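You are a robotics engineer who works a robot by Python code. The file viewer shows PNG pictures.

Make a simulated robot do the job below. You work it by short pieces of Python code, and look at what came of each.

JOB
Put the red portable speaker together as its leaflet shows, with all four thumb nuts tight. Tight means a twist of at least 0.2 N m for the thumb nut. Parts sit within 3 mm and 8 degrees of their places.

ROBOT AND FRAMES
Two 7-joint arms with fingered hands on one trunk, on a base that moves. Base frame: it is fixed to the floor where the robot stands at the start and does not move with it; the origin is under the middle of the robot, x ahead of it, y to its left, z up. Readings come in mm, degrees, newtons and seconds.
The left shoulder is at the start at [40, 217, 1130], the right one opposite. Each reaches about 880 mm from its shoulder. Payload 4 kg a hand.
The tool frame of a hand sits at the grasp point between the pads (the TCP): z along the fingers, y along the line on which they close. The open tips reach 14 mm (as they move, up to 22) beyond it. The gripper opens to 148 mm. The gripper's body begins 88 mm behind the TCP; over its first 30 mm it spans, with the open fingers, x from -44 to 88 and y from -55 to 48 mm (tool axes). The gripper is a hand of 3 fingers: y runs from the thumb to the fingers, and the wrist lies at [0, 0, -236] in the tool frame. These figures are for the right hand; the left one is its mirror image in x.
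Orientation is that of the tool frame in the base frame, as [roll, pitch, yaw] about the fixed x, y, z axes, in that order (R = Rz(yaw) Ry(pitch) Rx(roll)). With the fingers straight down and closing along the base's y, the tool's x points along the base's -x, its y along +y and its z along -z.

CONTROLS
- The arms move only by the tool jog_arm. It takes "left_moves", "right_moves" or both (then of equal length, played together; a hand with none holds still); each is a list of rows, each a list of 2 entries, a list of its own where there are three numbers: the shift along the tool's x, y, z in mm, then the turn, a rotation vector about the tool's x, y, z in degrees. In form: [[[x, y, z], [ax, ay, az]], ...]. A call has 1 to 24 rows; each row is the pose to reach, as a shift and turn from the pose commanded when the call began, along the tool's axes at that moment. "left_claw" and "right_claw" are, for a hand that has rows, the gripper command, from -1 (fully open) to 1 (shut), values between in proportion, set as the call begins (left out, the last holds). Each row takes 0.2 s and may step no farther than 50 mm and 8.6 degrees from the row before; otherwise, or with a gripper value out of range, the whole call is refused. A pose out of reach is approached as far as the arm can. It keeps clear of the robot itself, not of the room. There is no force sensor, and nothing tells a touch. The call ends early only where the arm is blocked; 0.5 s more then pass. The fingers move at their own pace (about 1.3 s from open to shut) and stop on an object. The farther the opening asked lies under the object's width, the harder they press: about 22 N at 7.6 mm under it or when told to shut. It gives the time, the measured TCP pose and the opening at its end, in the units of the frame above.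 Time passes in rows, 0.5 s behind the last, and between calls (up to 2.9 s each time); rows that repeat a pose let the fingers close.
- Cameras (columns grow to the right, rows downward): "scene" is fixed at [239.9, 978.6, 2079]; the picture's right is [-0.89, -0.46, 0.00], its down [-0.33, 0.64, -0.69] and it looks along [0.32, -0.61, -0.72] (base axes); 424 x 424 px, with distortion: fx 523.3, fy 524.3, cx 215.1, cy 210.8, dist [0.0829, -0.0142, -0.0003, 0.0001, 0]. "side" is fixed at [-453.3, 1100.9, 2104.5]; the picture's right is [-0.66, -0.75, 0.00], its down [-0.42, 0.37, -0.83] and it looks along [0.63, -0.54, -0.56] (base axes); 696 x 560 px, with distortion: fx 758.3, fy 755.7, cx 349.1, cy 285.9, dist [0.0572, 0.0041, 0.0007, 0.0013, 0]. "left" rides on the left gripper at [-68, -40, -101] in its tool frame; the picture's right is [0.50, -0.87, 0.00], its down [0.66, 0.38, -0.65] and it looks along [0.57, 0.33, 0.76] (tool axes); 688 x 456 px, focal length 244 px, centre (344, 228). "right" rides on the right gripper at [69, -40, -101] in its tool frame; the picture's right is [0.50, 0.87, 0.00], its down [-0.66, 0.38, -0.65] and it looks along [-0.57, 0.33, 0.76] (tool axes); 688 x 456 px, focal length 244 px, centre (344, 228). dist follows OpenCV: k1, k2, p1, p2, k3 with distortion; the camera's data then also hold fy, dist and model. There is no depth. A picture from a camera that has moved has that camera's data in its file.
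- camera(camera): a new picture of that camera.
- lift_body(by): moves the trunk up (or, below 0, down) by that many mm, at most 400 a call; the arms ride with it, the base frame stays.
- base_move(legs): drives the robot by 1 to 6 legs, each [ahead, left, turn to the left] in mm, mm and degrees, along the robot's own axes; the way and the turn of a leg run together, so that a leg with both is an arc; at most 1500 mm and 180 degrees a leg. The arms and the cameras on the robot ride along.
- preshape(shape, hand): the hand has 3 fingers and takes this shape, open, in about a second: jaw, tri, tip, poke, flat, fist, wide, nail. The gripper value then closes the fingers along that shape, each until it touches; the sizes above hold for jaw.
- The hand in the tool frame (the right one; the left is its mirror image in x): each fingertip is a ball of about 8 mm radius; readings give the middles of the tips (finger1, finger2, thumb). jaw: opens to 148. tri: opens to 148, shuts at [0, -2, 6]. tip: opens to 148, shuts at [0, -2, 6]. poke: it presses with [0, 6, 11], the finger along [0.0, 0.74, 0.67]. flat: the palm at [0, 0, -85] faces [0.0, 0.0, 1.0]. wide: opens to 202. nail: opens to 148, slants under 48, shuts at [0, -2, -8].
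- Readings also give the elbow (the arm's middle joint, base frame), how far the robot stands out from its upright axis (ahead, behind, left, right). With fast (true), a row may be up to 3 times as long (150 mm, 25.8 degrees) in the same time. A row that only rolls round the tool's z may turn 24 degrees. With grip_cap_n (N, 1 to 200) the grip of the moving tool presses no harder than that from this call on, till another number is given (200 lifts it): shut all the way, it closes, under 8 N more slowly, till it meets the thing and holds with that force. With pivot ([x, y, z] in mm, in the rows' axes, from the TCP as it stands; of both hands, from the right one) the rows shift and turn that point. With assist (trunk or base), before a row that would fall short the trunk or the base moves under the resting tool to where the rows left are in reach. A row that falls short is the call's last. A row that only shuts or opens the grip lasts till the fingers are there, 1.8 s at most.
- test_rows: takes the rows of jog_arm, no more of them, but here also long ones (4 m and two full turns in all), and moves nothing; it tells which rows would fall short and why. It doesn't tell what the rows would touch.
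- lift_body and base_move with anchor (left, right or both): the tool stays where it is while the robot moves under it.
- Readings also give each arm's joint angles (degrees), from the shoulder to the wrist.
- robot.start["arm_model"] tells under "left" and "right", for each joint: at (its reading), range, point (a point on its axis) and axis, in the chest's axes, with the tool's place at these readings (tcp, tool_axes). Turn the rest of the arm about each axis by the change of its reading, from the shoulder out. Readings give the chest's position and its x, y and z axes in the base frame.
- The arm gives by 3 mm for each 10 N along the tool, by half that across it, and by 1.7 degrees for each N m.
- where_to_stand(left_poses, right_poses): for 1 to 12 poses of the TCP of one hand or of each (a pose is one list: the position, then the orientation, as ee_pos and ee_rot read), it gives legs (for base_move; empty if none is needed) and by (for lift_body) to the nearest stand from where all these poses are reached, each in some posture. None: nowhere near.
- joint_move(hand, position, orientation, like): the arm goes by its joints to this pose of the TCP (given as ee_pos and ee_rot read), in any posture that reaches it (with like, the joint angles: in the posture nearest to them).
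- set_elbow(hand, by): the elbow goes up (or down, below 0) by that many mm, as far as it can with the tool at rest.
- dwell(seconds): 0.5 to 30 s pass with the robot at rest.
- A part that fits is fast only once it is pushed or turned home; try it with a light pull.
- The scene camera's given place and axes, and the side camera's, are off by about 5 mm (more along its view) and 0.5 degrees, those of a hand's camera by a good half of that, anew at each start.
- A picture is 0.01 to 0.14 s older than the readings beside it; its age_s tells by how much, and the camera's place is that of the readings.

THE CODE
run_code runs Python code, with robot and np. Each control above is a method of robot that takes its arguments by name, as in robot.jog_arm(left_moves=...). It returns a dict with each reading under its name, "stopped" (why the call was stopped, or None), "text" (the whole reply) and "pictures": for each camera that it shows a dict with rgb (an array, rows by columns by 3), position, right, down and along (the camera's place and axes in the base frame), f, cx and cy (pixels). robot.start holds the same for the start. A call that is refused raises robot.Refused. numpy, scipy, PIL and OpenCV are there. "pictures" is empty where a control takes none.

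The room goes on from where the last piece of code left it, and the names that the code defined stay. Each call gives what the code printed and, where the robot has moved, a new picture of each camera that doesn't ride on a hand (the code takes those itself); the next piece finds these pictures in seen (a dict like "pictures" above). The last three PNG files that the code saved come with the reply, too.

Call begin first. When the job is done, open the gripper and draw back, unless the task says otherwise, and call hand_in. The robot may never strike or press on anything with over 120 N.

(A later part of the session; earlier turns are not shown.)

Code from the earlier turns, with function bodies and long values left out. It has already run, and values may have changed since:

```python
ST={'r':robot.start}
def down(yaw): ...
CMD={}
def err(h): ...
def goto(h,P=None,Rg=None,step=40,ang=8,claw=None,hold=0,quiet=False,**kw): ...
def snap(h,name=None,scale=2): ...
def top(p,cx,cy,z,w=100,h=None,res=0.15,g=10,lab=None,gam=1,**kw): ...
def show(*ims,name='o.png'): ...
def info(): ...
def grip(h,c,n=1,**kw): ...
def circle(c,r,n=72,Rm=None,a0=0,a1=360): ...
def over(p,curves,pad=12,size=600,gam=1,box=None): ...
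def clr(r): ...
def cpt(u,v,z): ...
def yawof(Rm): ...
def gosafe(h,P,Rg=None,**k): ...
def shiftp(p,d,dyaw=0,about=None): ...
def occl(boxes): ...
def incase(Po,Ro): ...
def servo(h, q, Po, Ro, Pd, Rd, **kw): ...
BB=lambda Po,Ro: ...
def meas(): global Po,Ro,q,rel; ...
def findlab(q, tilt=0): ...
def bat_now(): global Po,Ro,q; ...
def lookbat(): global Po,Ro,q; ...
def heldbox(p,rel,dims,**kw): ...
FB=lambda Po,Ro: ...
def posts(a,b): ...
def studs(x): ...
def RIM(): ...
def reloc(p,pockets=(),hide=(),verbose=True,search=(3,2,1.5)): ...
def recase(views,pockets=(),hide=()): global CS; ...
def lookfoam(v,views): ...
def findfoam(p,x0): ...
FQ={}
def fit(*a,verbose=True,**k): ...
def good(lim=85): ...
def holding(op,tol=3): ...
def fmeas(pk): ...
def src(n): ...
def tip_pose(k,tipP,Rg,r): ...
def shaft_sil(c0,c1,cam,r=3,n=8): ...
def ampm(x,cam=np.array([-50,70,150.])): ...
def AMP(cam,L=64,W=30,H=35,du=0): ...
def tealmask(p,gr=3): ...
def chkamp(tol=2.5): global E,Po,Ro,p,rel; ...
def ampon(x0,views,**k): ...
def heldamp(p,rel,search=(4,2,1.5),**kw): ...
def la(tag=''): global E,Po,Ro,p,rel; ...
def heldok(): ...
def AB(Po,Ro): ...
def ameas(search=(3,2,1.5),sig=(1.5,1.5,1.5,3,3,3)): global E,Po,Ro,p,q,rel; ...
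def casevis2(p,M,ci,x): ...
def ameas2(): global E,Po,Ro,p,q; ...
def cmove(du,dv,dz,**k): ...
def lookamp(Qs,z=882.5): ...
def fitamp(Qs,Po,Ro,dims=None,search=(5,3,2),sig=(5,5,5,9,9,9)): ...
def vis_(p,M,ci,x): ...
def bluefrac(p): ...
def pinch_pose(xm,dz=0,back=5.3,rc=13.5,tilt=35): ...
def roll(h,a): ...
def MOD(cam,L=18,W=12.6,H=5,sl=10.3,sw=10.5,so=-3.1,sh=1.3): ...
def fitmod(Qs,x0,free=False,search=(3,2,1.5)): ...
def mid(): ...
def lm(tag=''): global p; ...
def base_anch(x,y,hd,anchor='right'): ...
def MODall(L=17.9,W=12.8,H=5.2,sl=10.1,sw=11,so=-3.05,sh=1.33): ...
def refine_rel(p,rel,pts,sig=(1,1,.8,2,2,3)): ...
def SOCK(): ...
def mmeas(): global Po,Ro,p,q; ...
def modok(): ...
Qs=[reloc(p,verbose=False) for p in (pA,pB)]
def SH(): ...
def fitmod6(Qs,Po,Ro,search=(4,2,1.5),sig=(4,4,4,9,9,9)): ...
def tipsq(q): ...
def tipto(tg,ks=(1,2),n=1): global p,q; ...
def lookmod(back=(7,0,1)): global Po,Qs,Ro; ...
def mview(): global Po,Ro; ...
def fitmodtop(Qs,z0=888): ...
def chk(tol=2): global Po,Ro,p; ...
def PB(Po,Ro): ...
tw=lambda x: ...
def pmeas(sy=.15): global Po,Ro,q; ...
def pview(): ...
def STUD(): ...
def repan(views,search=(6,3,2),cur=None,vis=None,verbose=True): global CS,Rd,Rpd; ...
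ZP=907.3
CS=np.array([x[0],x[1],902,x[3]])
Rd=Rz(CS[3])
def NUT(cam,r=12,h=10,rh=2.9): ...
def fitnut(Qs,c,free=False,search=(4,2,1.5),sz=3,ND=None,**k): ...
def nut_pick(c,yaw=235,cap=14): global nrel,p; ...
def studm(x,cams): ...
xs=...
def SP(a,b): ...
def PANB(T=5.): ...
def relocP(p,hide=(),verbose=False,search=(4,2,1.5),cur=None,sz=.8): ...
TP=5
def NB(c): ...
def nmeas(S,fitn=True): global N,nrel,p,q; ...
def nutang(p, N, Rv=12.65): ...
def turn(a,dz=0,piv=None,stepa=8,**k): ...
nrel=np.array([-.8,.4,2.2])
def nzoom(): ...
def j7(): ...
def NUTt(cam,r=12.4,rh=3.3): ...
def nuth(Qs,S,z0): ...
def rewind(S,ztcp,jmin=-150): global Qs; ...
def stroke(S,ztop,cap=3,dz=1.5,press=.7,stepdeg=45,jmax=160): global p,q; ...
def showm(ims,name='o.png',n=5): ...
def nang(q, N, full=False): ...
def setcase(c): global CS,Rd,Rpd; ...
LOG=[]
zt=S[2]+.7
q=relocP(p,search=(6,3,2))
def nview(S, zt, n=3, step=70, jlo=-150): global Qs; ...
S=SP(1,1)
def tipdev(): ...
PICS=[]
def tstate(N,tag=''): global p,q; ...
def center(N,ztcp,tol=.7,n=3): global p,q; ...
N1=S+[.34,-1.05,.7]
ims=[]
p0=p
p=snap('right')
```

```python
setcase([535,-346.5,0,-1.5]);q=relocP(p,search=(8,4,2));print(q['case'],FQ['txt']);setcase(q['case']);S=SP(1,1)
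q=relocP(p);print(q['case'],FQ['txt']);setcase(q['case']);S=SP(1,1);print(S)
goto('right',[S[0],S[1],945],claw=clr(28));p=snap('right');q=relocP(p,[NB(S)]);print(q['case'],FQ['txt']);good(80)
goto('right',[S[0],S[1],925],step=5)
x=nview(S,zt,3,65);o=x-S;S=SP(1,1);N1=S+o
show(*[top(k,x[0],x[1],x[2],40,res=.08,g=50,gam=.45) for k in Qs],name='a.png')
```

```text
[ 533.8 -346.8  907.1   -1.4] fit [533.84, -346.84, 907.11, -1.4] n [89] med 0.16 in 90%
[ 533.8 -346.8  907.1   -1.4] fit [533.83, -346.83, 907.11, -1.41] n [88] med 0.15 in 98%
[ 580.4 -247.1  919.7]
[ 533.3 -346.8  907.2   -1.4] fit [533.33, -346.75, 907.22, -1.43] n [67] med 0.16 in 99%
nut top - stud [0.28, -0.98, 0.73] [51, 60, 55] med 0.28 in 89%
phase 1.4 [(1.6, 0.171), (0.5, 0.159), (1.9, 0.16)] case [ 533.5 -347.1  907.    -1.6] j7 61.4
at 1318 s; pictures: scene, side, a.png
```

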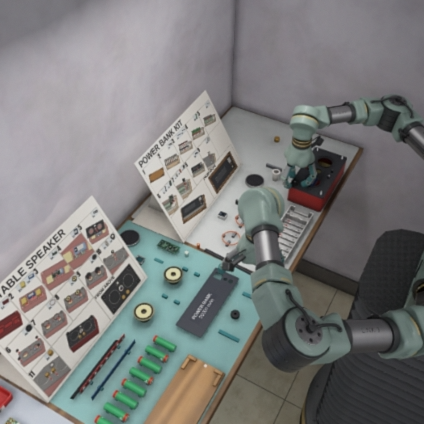

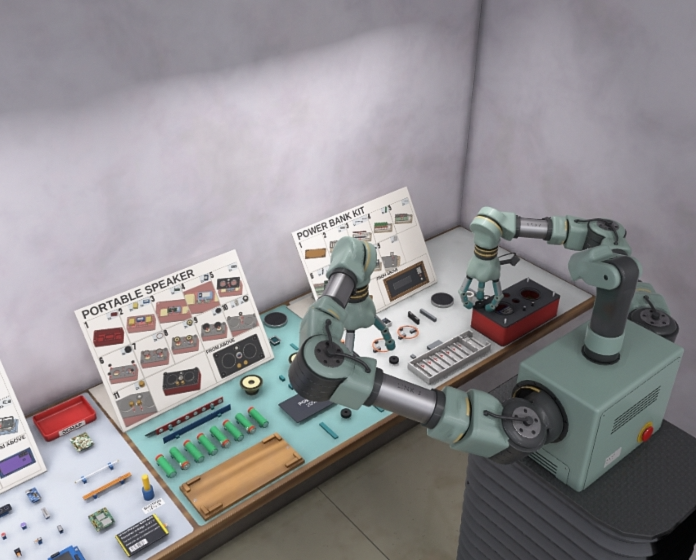

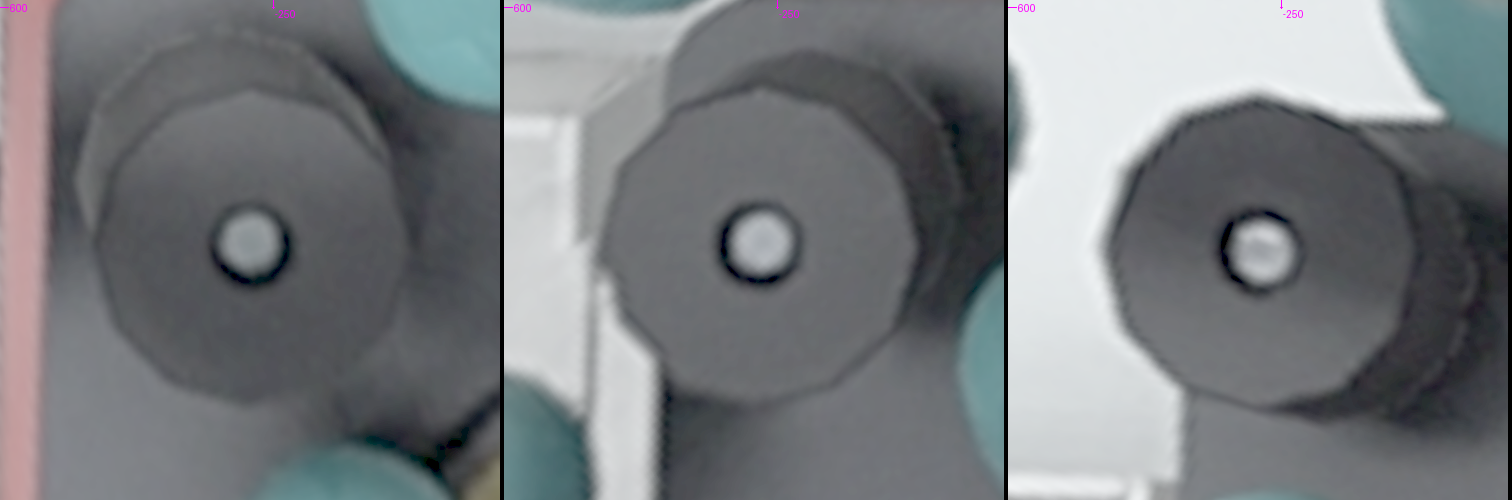

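```python
PH={'n1':1.4}
goto('right',[S[0],S[1],945],step=8);goto('right',[S[0],S[1],985])
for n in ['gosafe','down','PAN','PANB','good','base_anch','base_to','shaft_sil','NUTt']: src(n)
print(xs,TP);info()
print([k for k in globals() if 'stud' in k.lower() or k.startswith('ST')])
```

```text
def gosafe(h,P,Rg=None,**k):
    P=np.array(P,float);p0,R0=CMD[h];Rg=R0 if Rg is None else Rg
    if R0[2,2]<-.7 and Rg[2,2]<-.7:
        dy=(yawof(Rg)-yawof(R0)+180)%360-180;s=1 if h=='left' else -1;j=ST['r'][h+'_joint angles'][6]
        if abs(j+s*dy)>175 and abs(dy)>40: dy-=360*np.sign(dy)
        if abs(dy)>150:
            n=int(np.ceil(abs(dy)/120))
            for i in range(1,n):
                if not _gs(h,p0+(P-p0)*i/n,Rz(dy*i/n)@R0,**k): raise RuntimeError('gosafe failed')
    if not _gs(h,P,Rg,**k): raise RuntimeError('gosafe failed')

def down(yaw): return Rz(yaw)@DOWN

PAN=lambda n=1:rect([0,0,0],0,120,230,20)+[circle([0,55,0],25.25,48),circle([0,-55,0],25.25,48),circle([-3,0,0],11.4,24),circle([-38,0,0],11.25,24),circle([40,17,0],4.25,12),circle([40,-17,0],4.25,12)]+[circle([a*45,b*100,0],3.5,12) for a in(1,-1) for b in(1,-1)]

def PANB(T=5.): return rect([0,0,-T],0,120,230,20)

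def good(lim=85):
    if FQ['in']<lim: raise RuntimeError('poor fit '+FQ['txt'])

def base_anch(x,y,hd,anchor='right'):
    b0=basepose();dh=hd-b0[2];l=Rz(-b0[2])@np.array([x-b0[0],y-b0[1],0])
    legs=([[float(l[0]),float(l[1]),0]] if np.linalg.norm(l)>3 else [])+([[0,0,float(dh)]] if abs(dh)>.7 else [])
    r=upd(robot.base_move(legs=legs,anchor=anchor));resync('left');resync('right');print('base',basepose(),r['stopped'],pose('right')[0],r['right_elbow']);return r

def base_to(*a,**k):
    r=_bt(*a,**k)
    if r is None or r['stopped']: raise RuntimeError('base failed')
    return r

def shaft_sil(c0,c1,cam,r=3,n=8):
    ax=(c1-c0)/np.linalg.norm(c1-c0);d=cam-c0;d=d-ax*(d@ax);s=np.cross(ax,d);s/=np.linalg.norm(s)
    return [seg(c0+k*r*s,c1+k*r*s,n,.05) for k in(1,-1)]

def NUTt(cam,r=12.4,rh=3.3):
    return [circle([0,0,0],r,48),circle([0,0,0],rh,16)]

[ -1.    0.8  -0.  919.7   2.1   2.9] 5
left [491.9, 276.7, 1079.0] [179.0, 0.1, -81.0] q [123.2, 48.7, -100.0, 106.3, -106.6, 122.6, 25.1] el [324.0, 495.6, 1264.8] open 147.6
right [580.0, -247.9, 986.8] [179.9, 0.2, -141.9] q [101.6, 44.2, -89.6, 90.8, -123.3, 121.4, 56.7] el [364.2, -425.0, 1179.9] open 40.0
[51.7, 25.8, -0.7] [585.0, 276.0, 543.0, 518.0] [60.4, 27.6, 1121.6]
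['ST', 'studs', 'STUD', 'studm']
at 1320 s; pictures: scene, side
```

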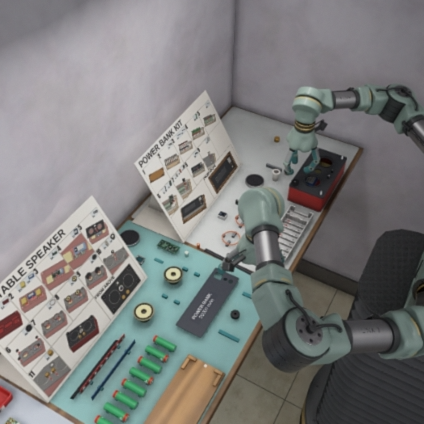

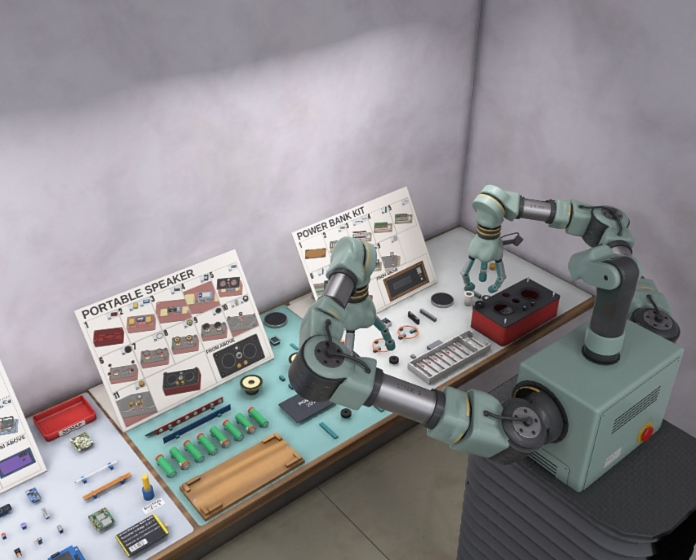

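```python
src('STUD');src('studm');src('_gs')
V=[]
for P,yw in [(cpt(-10,40,960),38),(cpt(0,-60,960),38),(cpt(0,-60,960),120),(cpt(0,-60,960),220),(cpt(0,40,960),235)]:
    gosafe('right',P,down(yw),claw=clr(60));V.append(relocP(snap('right'),[NB(N1)]));print(V[-1]['case'],FQ['in'])
showm([v['rgb'] for v in V],'a.png',3)
```

```text
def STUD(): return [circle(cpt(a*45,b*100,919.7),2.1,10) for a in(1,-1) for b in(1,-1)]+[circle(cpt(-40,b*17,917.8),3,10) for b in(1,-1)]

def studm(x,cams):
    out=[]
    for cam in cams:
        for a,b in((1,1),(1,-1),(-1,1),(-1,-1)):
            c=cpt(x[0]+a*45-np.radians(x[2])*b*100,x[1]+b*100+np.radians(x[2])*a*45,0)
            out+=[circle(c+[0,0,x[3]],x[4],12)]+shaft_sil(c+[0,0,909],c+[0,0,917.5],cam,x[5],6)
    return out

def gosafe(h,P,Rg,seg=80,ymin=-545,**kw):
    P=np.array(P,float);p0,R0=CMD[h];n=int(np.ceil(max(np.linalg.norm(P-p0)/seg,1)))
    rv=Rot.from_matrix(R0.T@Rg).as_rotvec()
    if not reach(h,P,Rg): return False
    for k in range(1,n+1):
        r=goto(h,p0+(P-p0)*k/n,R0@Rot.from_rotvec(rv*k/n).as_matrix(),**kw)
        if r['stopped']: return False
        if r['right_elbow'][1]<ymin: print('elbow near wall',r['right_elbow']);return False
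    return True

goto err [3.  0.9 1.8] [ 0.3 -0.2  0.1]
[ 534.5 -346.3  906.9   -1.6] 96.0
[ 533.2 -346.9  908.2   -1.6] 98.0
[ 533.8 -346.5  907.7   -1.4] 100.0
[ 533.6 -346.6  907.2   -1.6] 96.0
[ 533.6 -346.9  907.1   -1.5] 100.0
at 1331 s; pictures: scene, side, a.png
```

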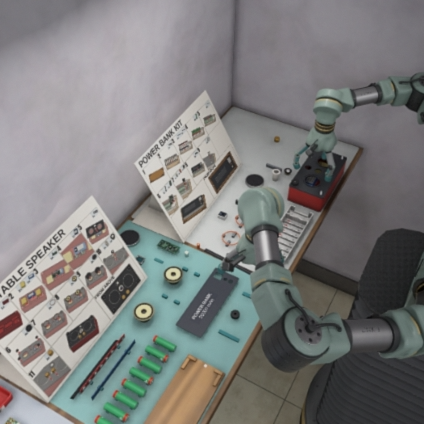

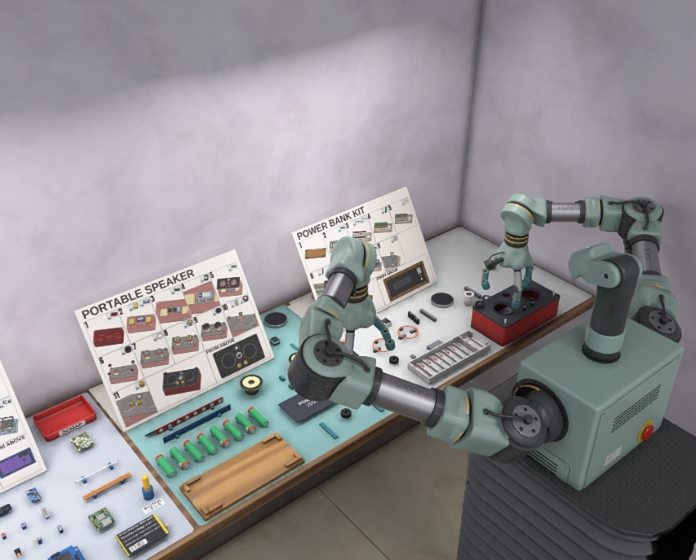

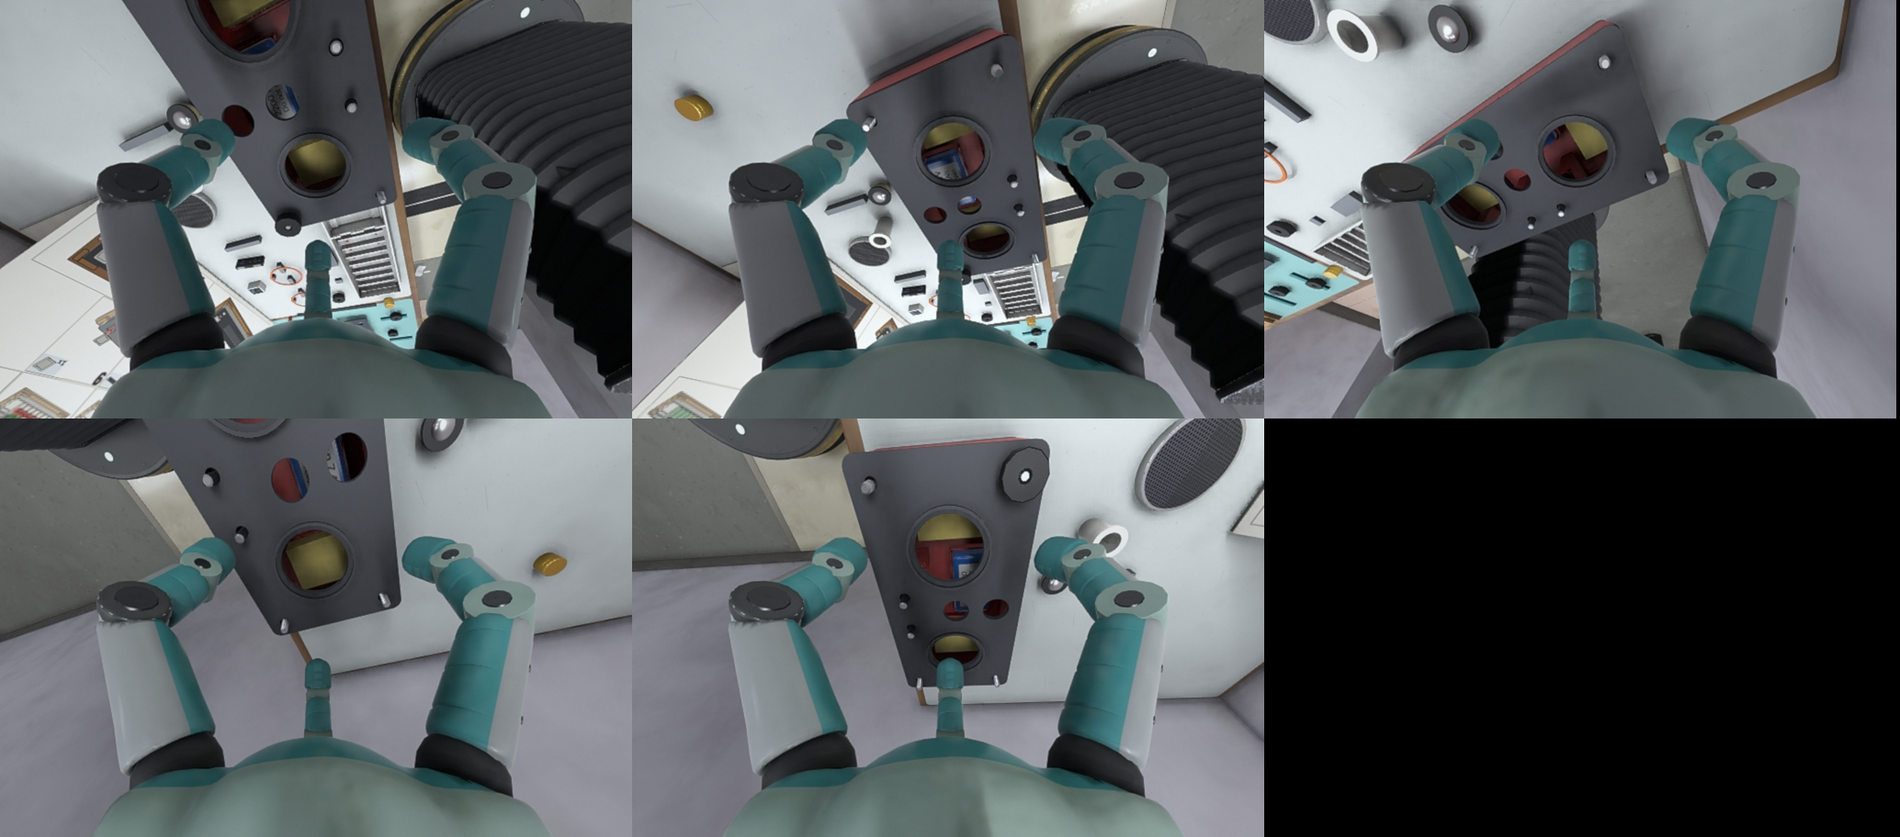

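```python
for v in V: tealmask(v)
SO={(1,1):Rd.T@(N1-cpt(45,100,919.7))*[1,1,0]}
def fitstud(a,b,V):
    c0=cpt(a*45,b*100,0);Vs=[v for v in V if np.linalg.norm(v['position']-c0-[0,0,915])<260]
    ids=np.repeat(np.arange(len(Vs)),3)
    def m(x):
        c=c0+[x[0],x[1],0];return sum([[circle(c+[0,0,919.7],2.1,12)]+shaft_sil(c+[0,0,909],c+[0,0,917.5],v['position'],2.95,6) for v in Vs],[])
    vis=lambda p,M,ci,x:ids[ci]==[i for i,q in enumerate(Vs) if q is p][0]
    x=fit(m,[-.8,0],Vs,sig=[3,3],search=(3,2,1.5),vis=vis)
    M=m(x);return x,[over(v,M[3*i:3*i+3],size=300,gam=.6,pad=6) for i,v in enumerate(Vs)]
ims=[]
for ab in [(-1,-1),(1,-1),(-1,1)]:
    x,im=fitstud(*ab,V);SO[ab]=Rd.T@[x[0],x[1],0];ims+=im
print(SO);showm(ims,'a.png',6)
```

```text
fit [0.97, -0.68] n [0, 23, 24, 22] med 0.20 in 93%
fit [0.82, -0.16] n [0, 21, 24, 23] med 0.26 in 93%
fit [-0.63, -1.08] n [24, 0, 23] med 0.17 in 100%
{(1, 1): array([-0.6, -0.2,  0. ]), (-1, -1): array([ 1. , -0.7,  0. ]), (1, -1): array([ 0.8, -0.1,  0. ]), (-1, 1): array([-0.6, -1.1,  0. ])}
at 1331 s; pictures: a.png
```

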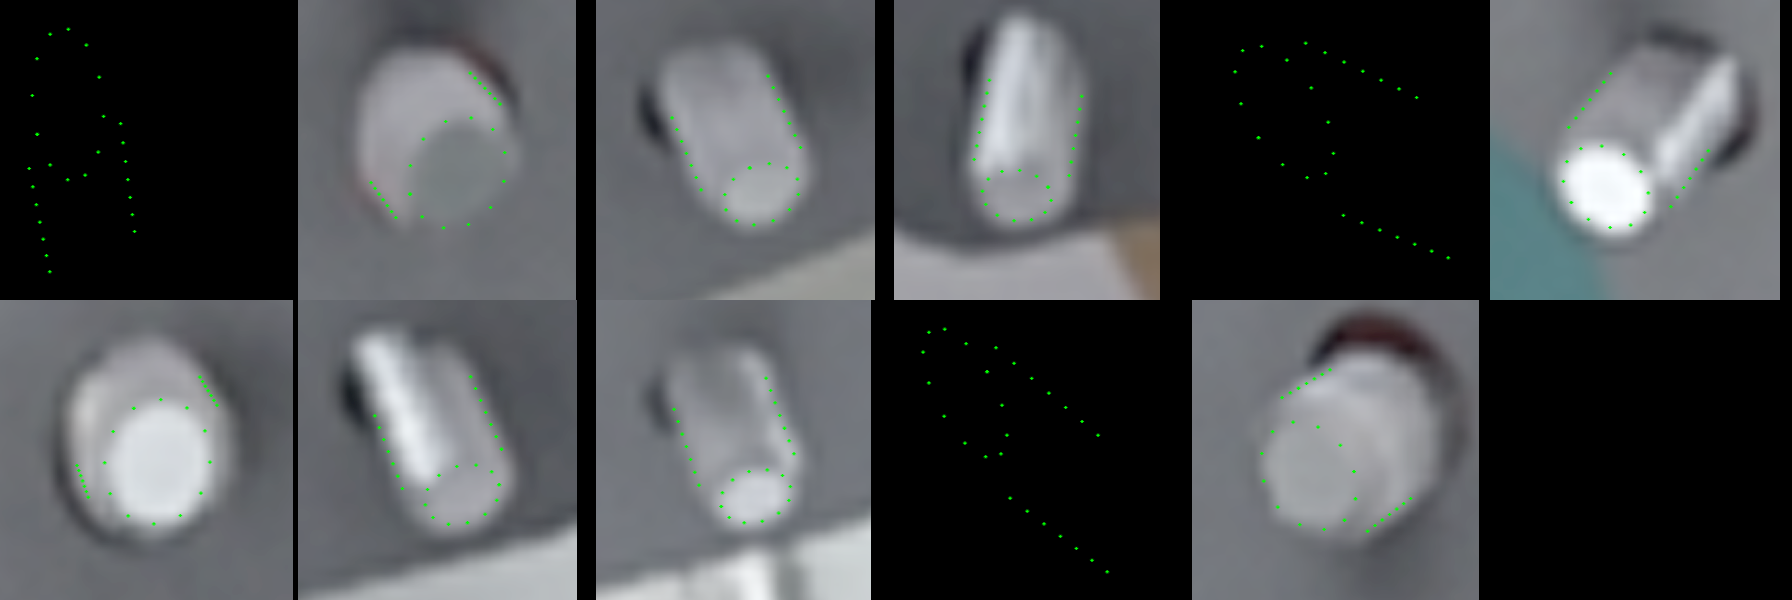

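```python
xs[:3]=[.15,-.52,.45]
gosafe('right',[560,-250,985],down(235),claw=clr(40));gosafe('right',[610,20,950],down(250),claw=clr(40));info()
p=snap('right');show(top(p,617,32,854,200,res=.25,g=20,gam=.6),p['rgb'],name='a.png')
```

```text
goto err [-2.1  2.3  1.8] [-0.2  0.3 -0. ]
left [492.2, 277.3, 1079.0] [179.0, 0.1, -81.0] q [122.8, 48.8, -99.8, 106.8, -106.7, 122.3, 25.7] el [325.9, 496.5, 1265.0] open 147.6
right [609.9, 20.5, 949.7] [-179.9, -0.1, 69.9] q [103.8, 7.3, -102.3, 72.0, -105.4, 101.6, -129.8] el [449.0, -213.3, 1206.8] open 64.1
[51.7, 25.9, -0.8] [619.0, 276.0, 544.0, 305.0] [59.5, 29.4, 1126.0]
at 1337 s; pictures: scene, side, a.png
```

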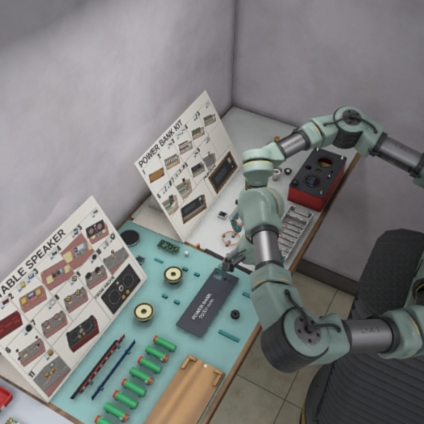

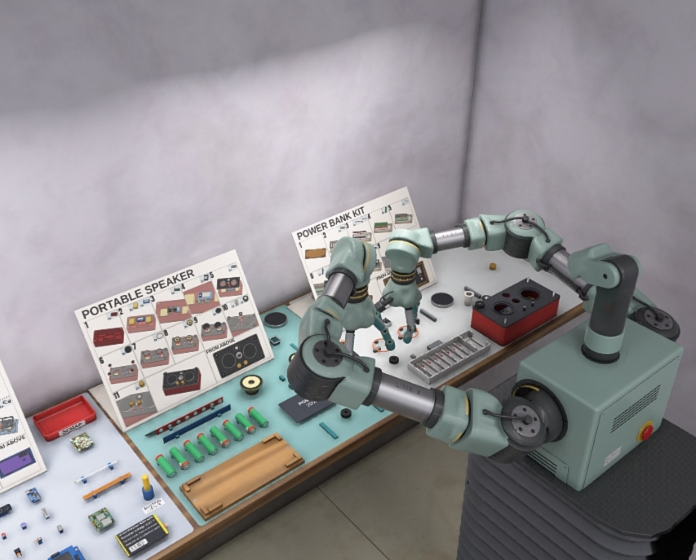

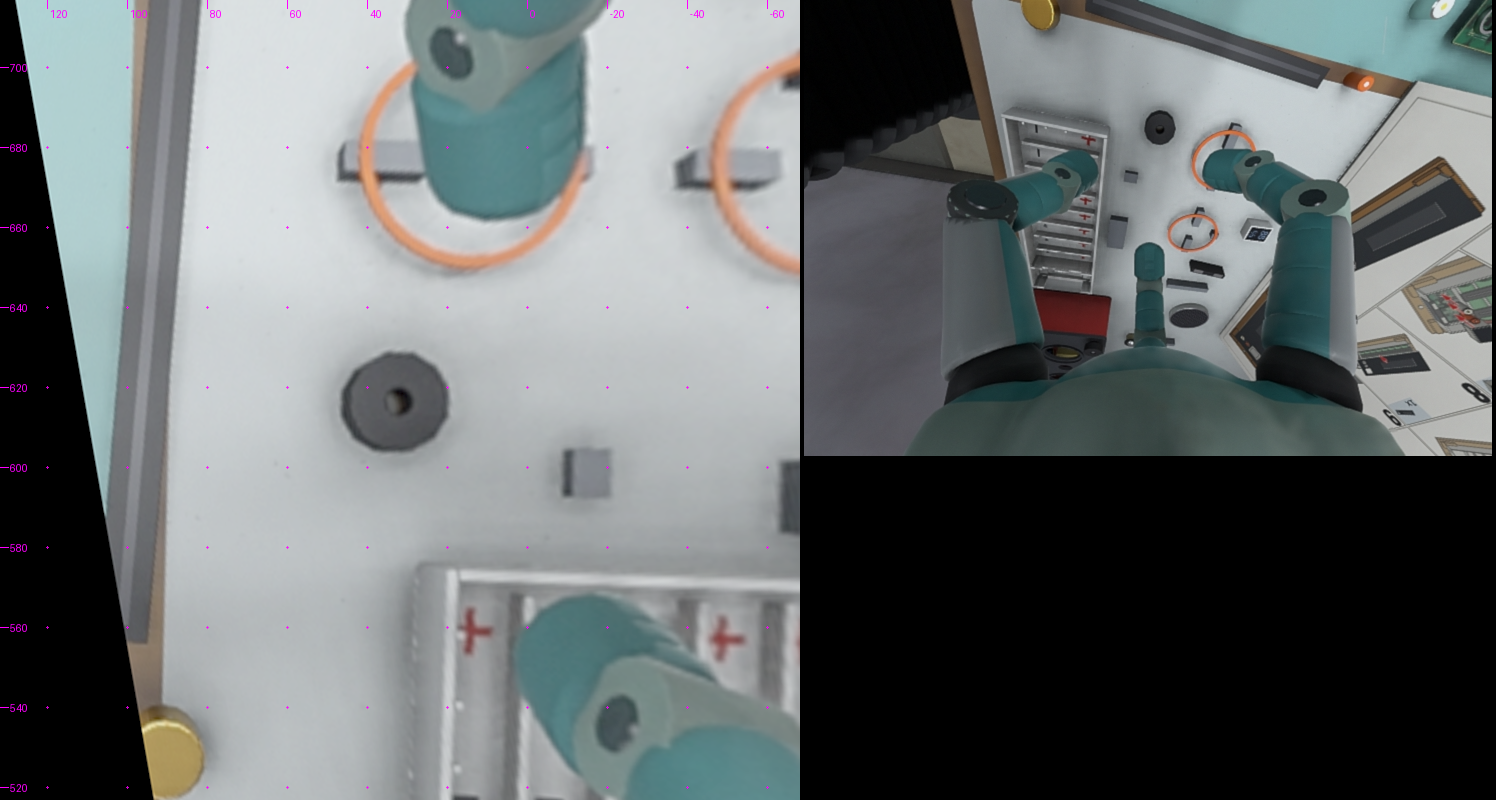

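```python
im=nut_pick([616.5,32.3],yaw=253,cap=12);show(im,name='a.png')
```

```text
fit [617.19, 32.12, 854.34] n [70] med 0.13 in 100%
fit [616.8, 33.09, 854.09] n [70] med 0.16 in 100%
off [-0.5  1.3] z 857.8504534340632
(array([18.3, 18.3, 18. ]), array([4.8, 5.5, 5.6])) [ 0.4  0.2 -0.1]
fit [617.38, 33.77, 866.71] n [42] med 0.19 in 100%
nrel [0.3 0.2 3.1] [18.3 18.3 18. ]
at 1344 s; pictures: scene, side, a.png
```

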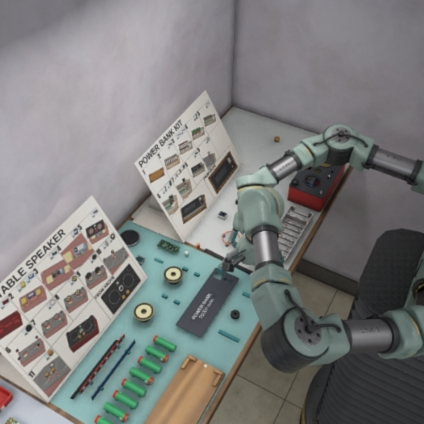

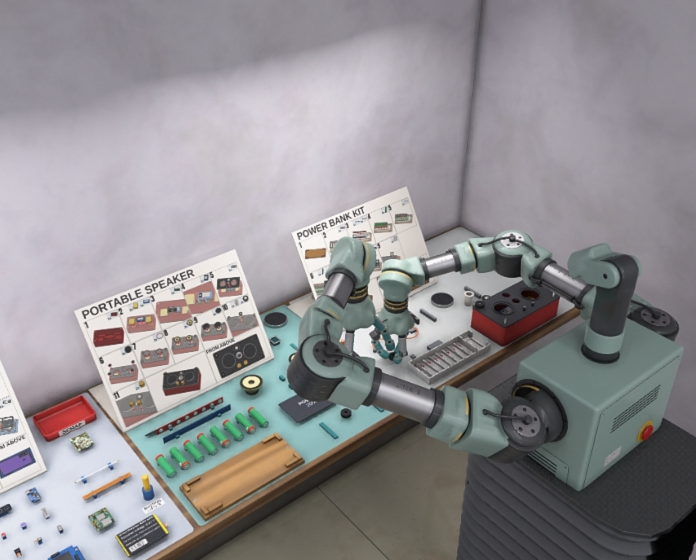

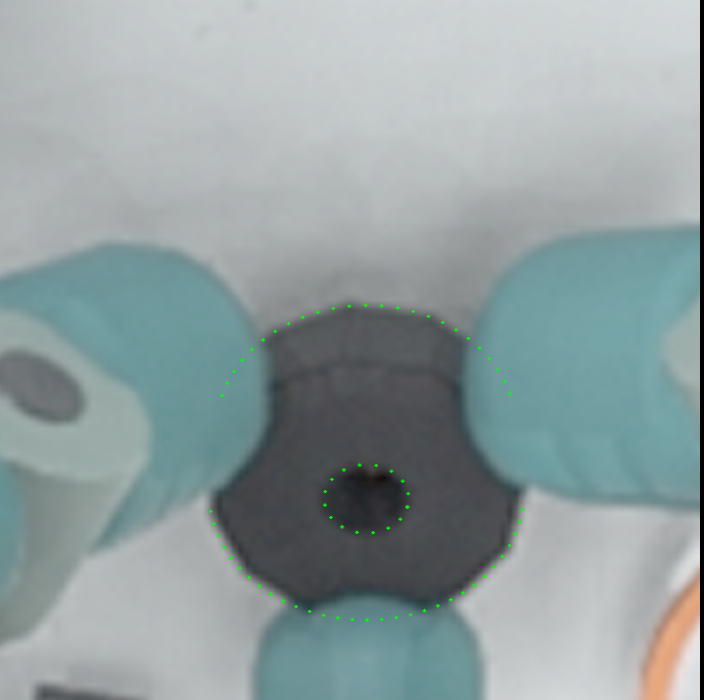

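```python
S=SP(-1,-1);print(S)
gosafe('right',CMD['right'][0]*[1,1,0]+[0,0,958],step=25)
gosafe('right',[560,-330,958],down(235),step=30);gosafe('right',S+[0,0,32],down(235),step=25);info()
im=nmeas(S);show(im,p['rgb'],name='a.png')
```

```text
[ 486.7 -446.7  919.7]
left [492.8, 275.3, 1078.8] [179.0, 0.1, -81.0] q [122.8, 48.8, -100.0, 106.5, -106.7, 122.3, 25.3] el [326.0, 498.0, 1264.5] open 147.6
right [488.9, -445.3, 953.5] [-179.9, 0.0, 55.2] q [120.5, 71.1, -118.1, 97.5, -115.5, 108.9, -157.1] el [215.2, -529.7, 1189.2] open 22.0
[51.7, 25.8, -0.7] [524.0, 276.0, 542.0, 624.0] [58.2, 27.3, 1124.9]
nut-stud [2.64, 0.18, 29.31] nrel [0.5 0.5 3.1] [40] med 0.14 in 98% case [ 532.4 -346.7  907.5   -1.7] [47] med 0.14 in 89% err [2.2 1.4 1.8] [18.3 18.3 16.7]
at 1354 s; pictures: scene, side, a.png
```

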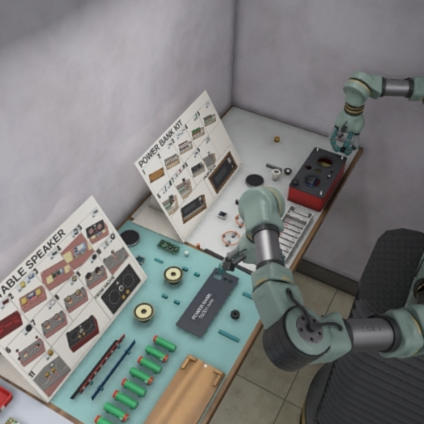

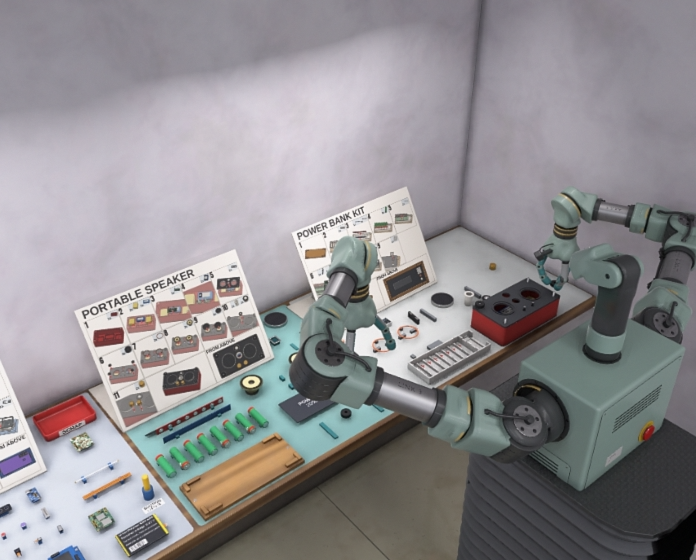

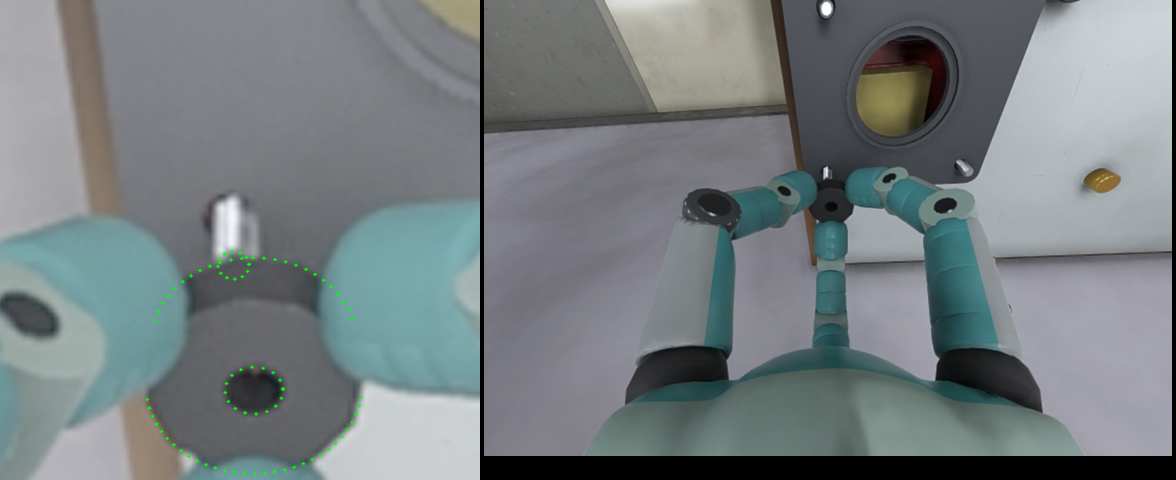

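```python
base_anch(45,70,-.7);info()
p=snap('right');P,Rt=p['T'];q=relocP(p,[NB(P+Rt@nrel)],search=(8,4,2));print(q['case'],FQ['txt']);good(80);setcase(q['case']);S=SP(-1,-1)
goto('right',None,down(235))
def nservo(S,h,tol=.45,n=6,g=.55):
    ims=[]
    for k in range(n):
        ims.append(nmeas(S));d=S+[0,0,h]-N
        if np.linalg.norm(d[:2])<tol and abs(d[2])<1.2: break
        goto('right',CMD['right'][0]+d*np.where(np.abs(d)>2.5,.85,g),step=6,quiet=True)
    return ims
ims=nservo(S,18,tol=.8,n=3);ims+=nservo(S,14.5);showm(ims[-4:],'a.png',4)
```

```text
base [46.8 69.7 -0.6] None [ 488.6 -448.   951.6] [207.0, -485.8, 1185.1]
left [486.0, 318.3, 1079.2] [179.0, 0.1, -81.0] q [122.8, 48.6, -99.9, 106.5, -106.7, 122.3, 25.5] el [321.8, 541.8, 1262.9] open 147.6
right [488.6, -448.0, 951.6] [-179.9, 0.1, 55.1] q [120.7, 71.6, -119.5, 89.0, -116.0, 109.5, -166.4] el [210.3, -488.4, 1183.2] open 22.1
[46.8, 69.7, -0.6] [525.0, 276.0, 541.0, 621.0] [51.7, 70.3, 1125.7]
[ 533.3 -346.8  907.4   -1.8] fit [533.28, -346.76, 907.36, -1.81] n [47] med 0.12 in 85%
nut-stud [2.92, -1.24, 28.47] nrel [0.4 0.6 3.1] [38] med 0.15 in 100% case [ 533.3 -346.7  907.5   -1.8] [45] med 0.11 in 93% err [ 0.3 -0.9 -0.4] [18.1 18.3 16.7]
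nut-stud [0.42, -0.08, 19.99] nrel [0.5 0.6 3.1] [39] med 0.16 in 100% case [ 533.4 -346.4  907.4   -1.6] [42] med 0.10 in 93% err [ 0.5  0.4 -1.1] [18.1 18.3 16.7]
nut-stud [-0.34, -0.33, 18.9] nrel [0.5 0.6 3.1] [39] med 0.16 in 100% case [ 533.4 -346.2  907.6   -1.7] [41] med 0.13 in 95% err [-1.3  0.3  0.3] [18.1 18.3 16.7]
nut-stud [-0.33, -0.35, 18.9] nrel [0.5 0.6 3.1] [39] med 0.15 in 100% case [ 533.4 -346.2  907.6   -1.7] [41] med 0.12 in 95% err [-1.3  0.3  0.3] [18.1 18.3 16.7]
nut-stud [-0.19, 0.14, 15.22] nrel [0.5 0.6 3.1] [39] med 0.12 in 100% case [ 533.3 -346.9  907.4   -1.7] [41] med 0.15 in 93% err [-1.6 -1.9 -0.4] [18.1 18.3 16.7]
at 1360 s; pictures: scene, side, a.png
```

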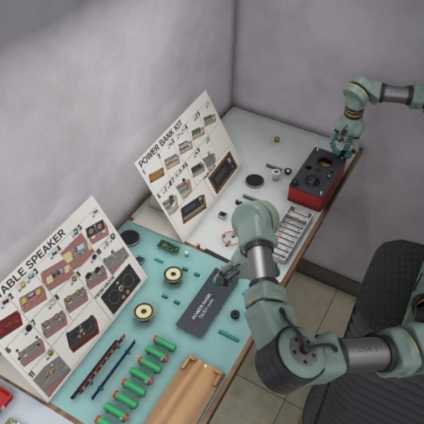

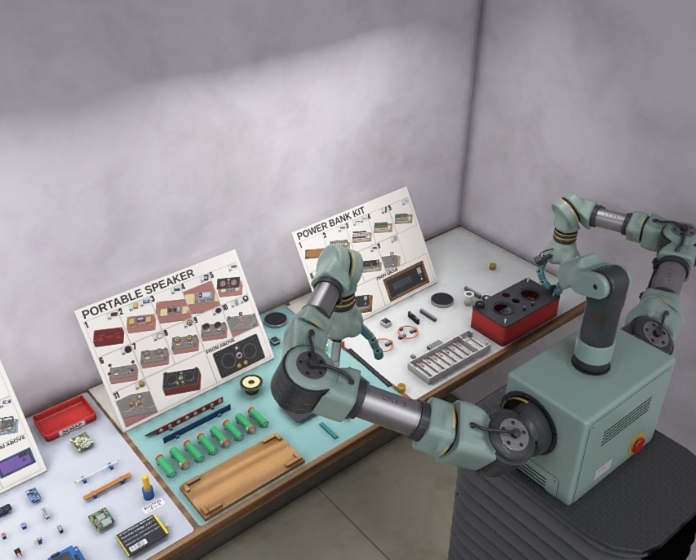

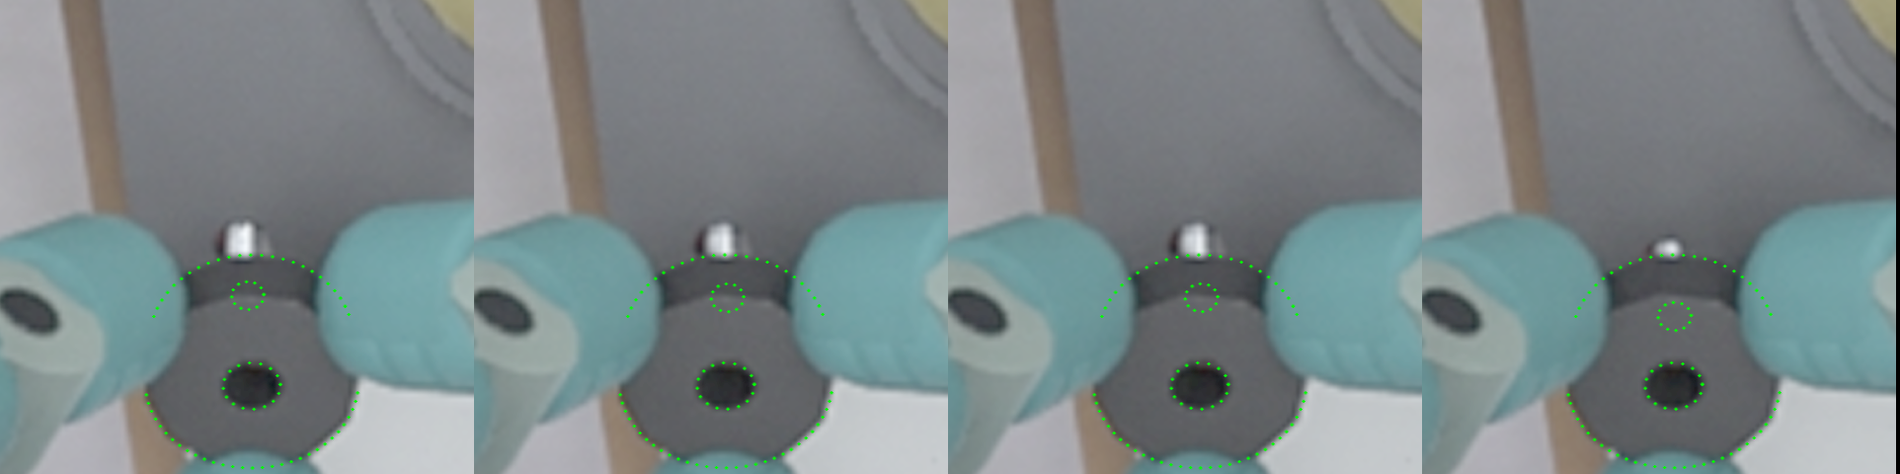

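```python
def nlower(S,n=12):
    ims=[];z0=N[2]-CMD['right'][0][2]
    for k in range(n):
        d=(S-N)*[1,1,0]
        if N[2]-S[2]<12 or np.linalg.norm(d)<.4: d=d*0.2
        goto('right',CMD['right'][0]+d*.5+[0,0,-1.4],quiet=True);ims.append(nmeas(S));lag=N[2]-CMD['right'][0][2]-z0
        print('   lag %.1f'%lag)
        if lag>2.3 or N[2]-S[2]<3: break
    return ims
ims=nlower(S);showm(ims[-8:],'a.png',4)
```

```text
nut-stud [-0.07, 0.24, 15.11] nrel [0.5 0.6 3.1] [38] med 0.13 in 100% case [ 533.2 -347.   906.8   -1.7] [40] med 0.16 in 95% err [-1.5 -1.8  0.9] [18.1 18.3 16.7]
   lag 1.3
nut-stud [0.47, 0.1, 12.82] nrel [0.6 0.5 3.1] [39] med 0.17 in 92% case [ 533.1 -346.6  907.3   -1.7] [40] med 0.14 in 95% err [ 0.4 -0.5  1.3] [18.1 18.3 16.7]
   lag 0.4
nut-stud [0.27, -0.38, 11.09] nrel [0.6 0.6 3.1] [39] med 0.15 in 97% case [ 533.1 -346.3  907.5   -1.8] [39] med 0.13 in 97% err [-0.8 -0.3  0.7] [18.1 18.3 16.7]
   lag 0.1
nut-stud [-0.3, 0.1, 10.22] nrel [0.6 0.5 3.1] [39] med 0.16 in 100% case [ 533.6 -346.5  907.2   -1.8] [40] med 0.13 in 95% err [-1.  -0.8  1.1] [18.1 18.3 16.7]
   lag 0.6
nut-stud [0.18, -0.27, 7.96] nrel [0.6 0.5 3.1] [39] med 0.16 in 100% case [ 533.1 -346.2  907.2   -1.6] [39] med 0.15 in 97% err [-0.1 -0.3 -0.9] [18.1 18.3 16.7]
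   lag -0.3
nut-stud [-0.13, 0.07, 7.19] nrel [0.6 0.5 3.1] [39] med 0.20 in 97% case [ 533.2 -346.5  907.6   -1.7] [39] med 0.14 in 97% err [-1.1 -0.9  1.3] [18.1 18.3 16.7]
   lag 0.4
nut-stud [-0.1, -0.15, 5.54] nrel [0.7 0.6 3.1] [39] med 0.20 in 100% case [ 533.6 -346.2  907.1   -1.7] [39] med 0.14 in 97% err [-0.8 -0.3 -0.4] [18.1 18.3 16.7]
   lag 0.1
nut-stud [0.14, 0.03, 4.25] nrel [0.6 0.6 3. ] [40] med 0.23 in 100% case [ 533.4 -346.4  907.1   -1.7] [39] med 0.13 in 95% err [0.1 0.2 0.3] [18.1 18.5 16.7]
   lag 0.2
nut-stud [0.15, -0.02, 4.07] nrel [0.6 0.6 3. ] [41] med 0.22 in 100% case [ 533.4 -346.4  906.6   -1.7] [38] med 0.12 in 97% err [0.  0.2 1.6] [18.1 18.5 16.7]
   lag 1.4
nut-stud [0.16, -0.23, 3.7] nrel [0.4 0.7 3. ] [41] med 0.22 in 100% case [ 533.3 -346.4  906.    -1.7] [39] med 0.16 in 95% err [0.1 0.2 2.7] [18.1 18.5 16.7]
   lag 2.5
at 1365 s; pictures: scene, side, a.png
```

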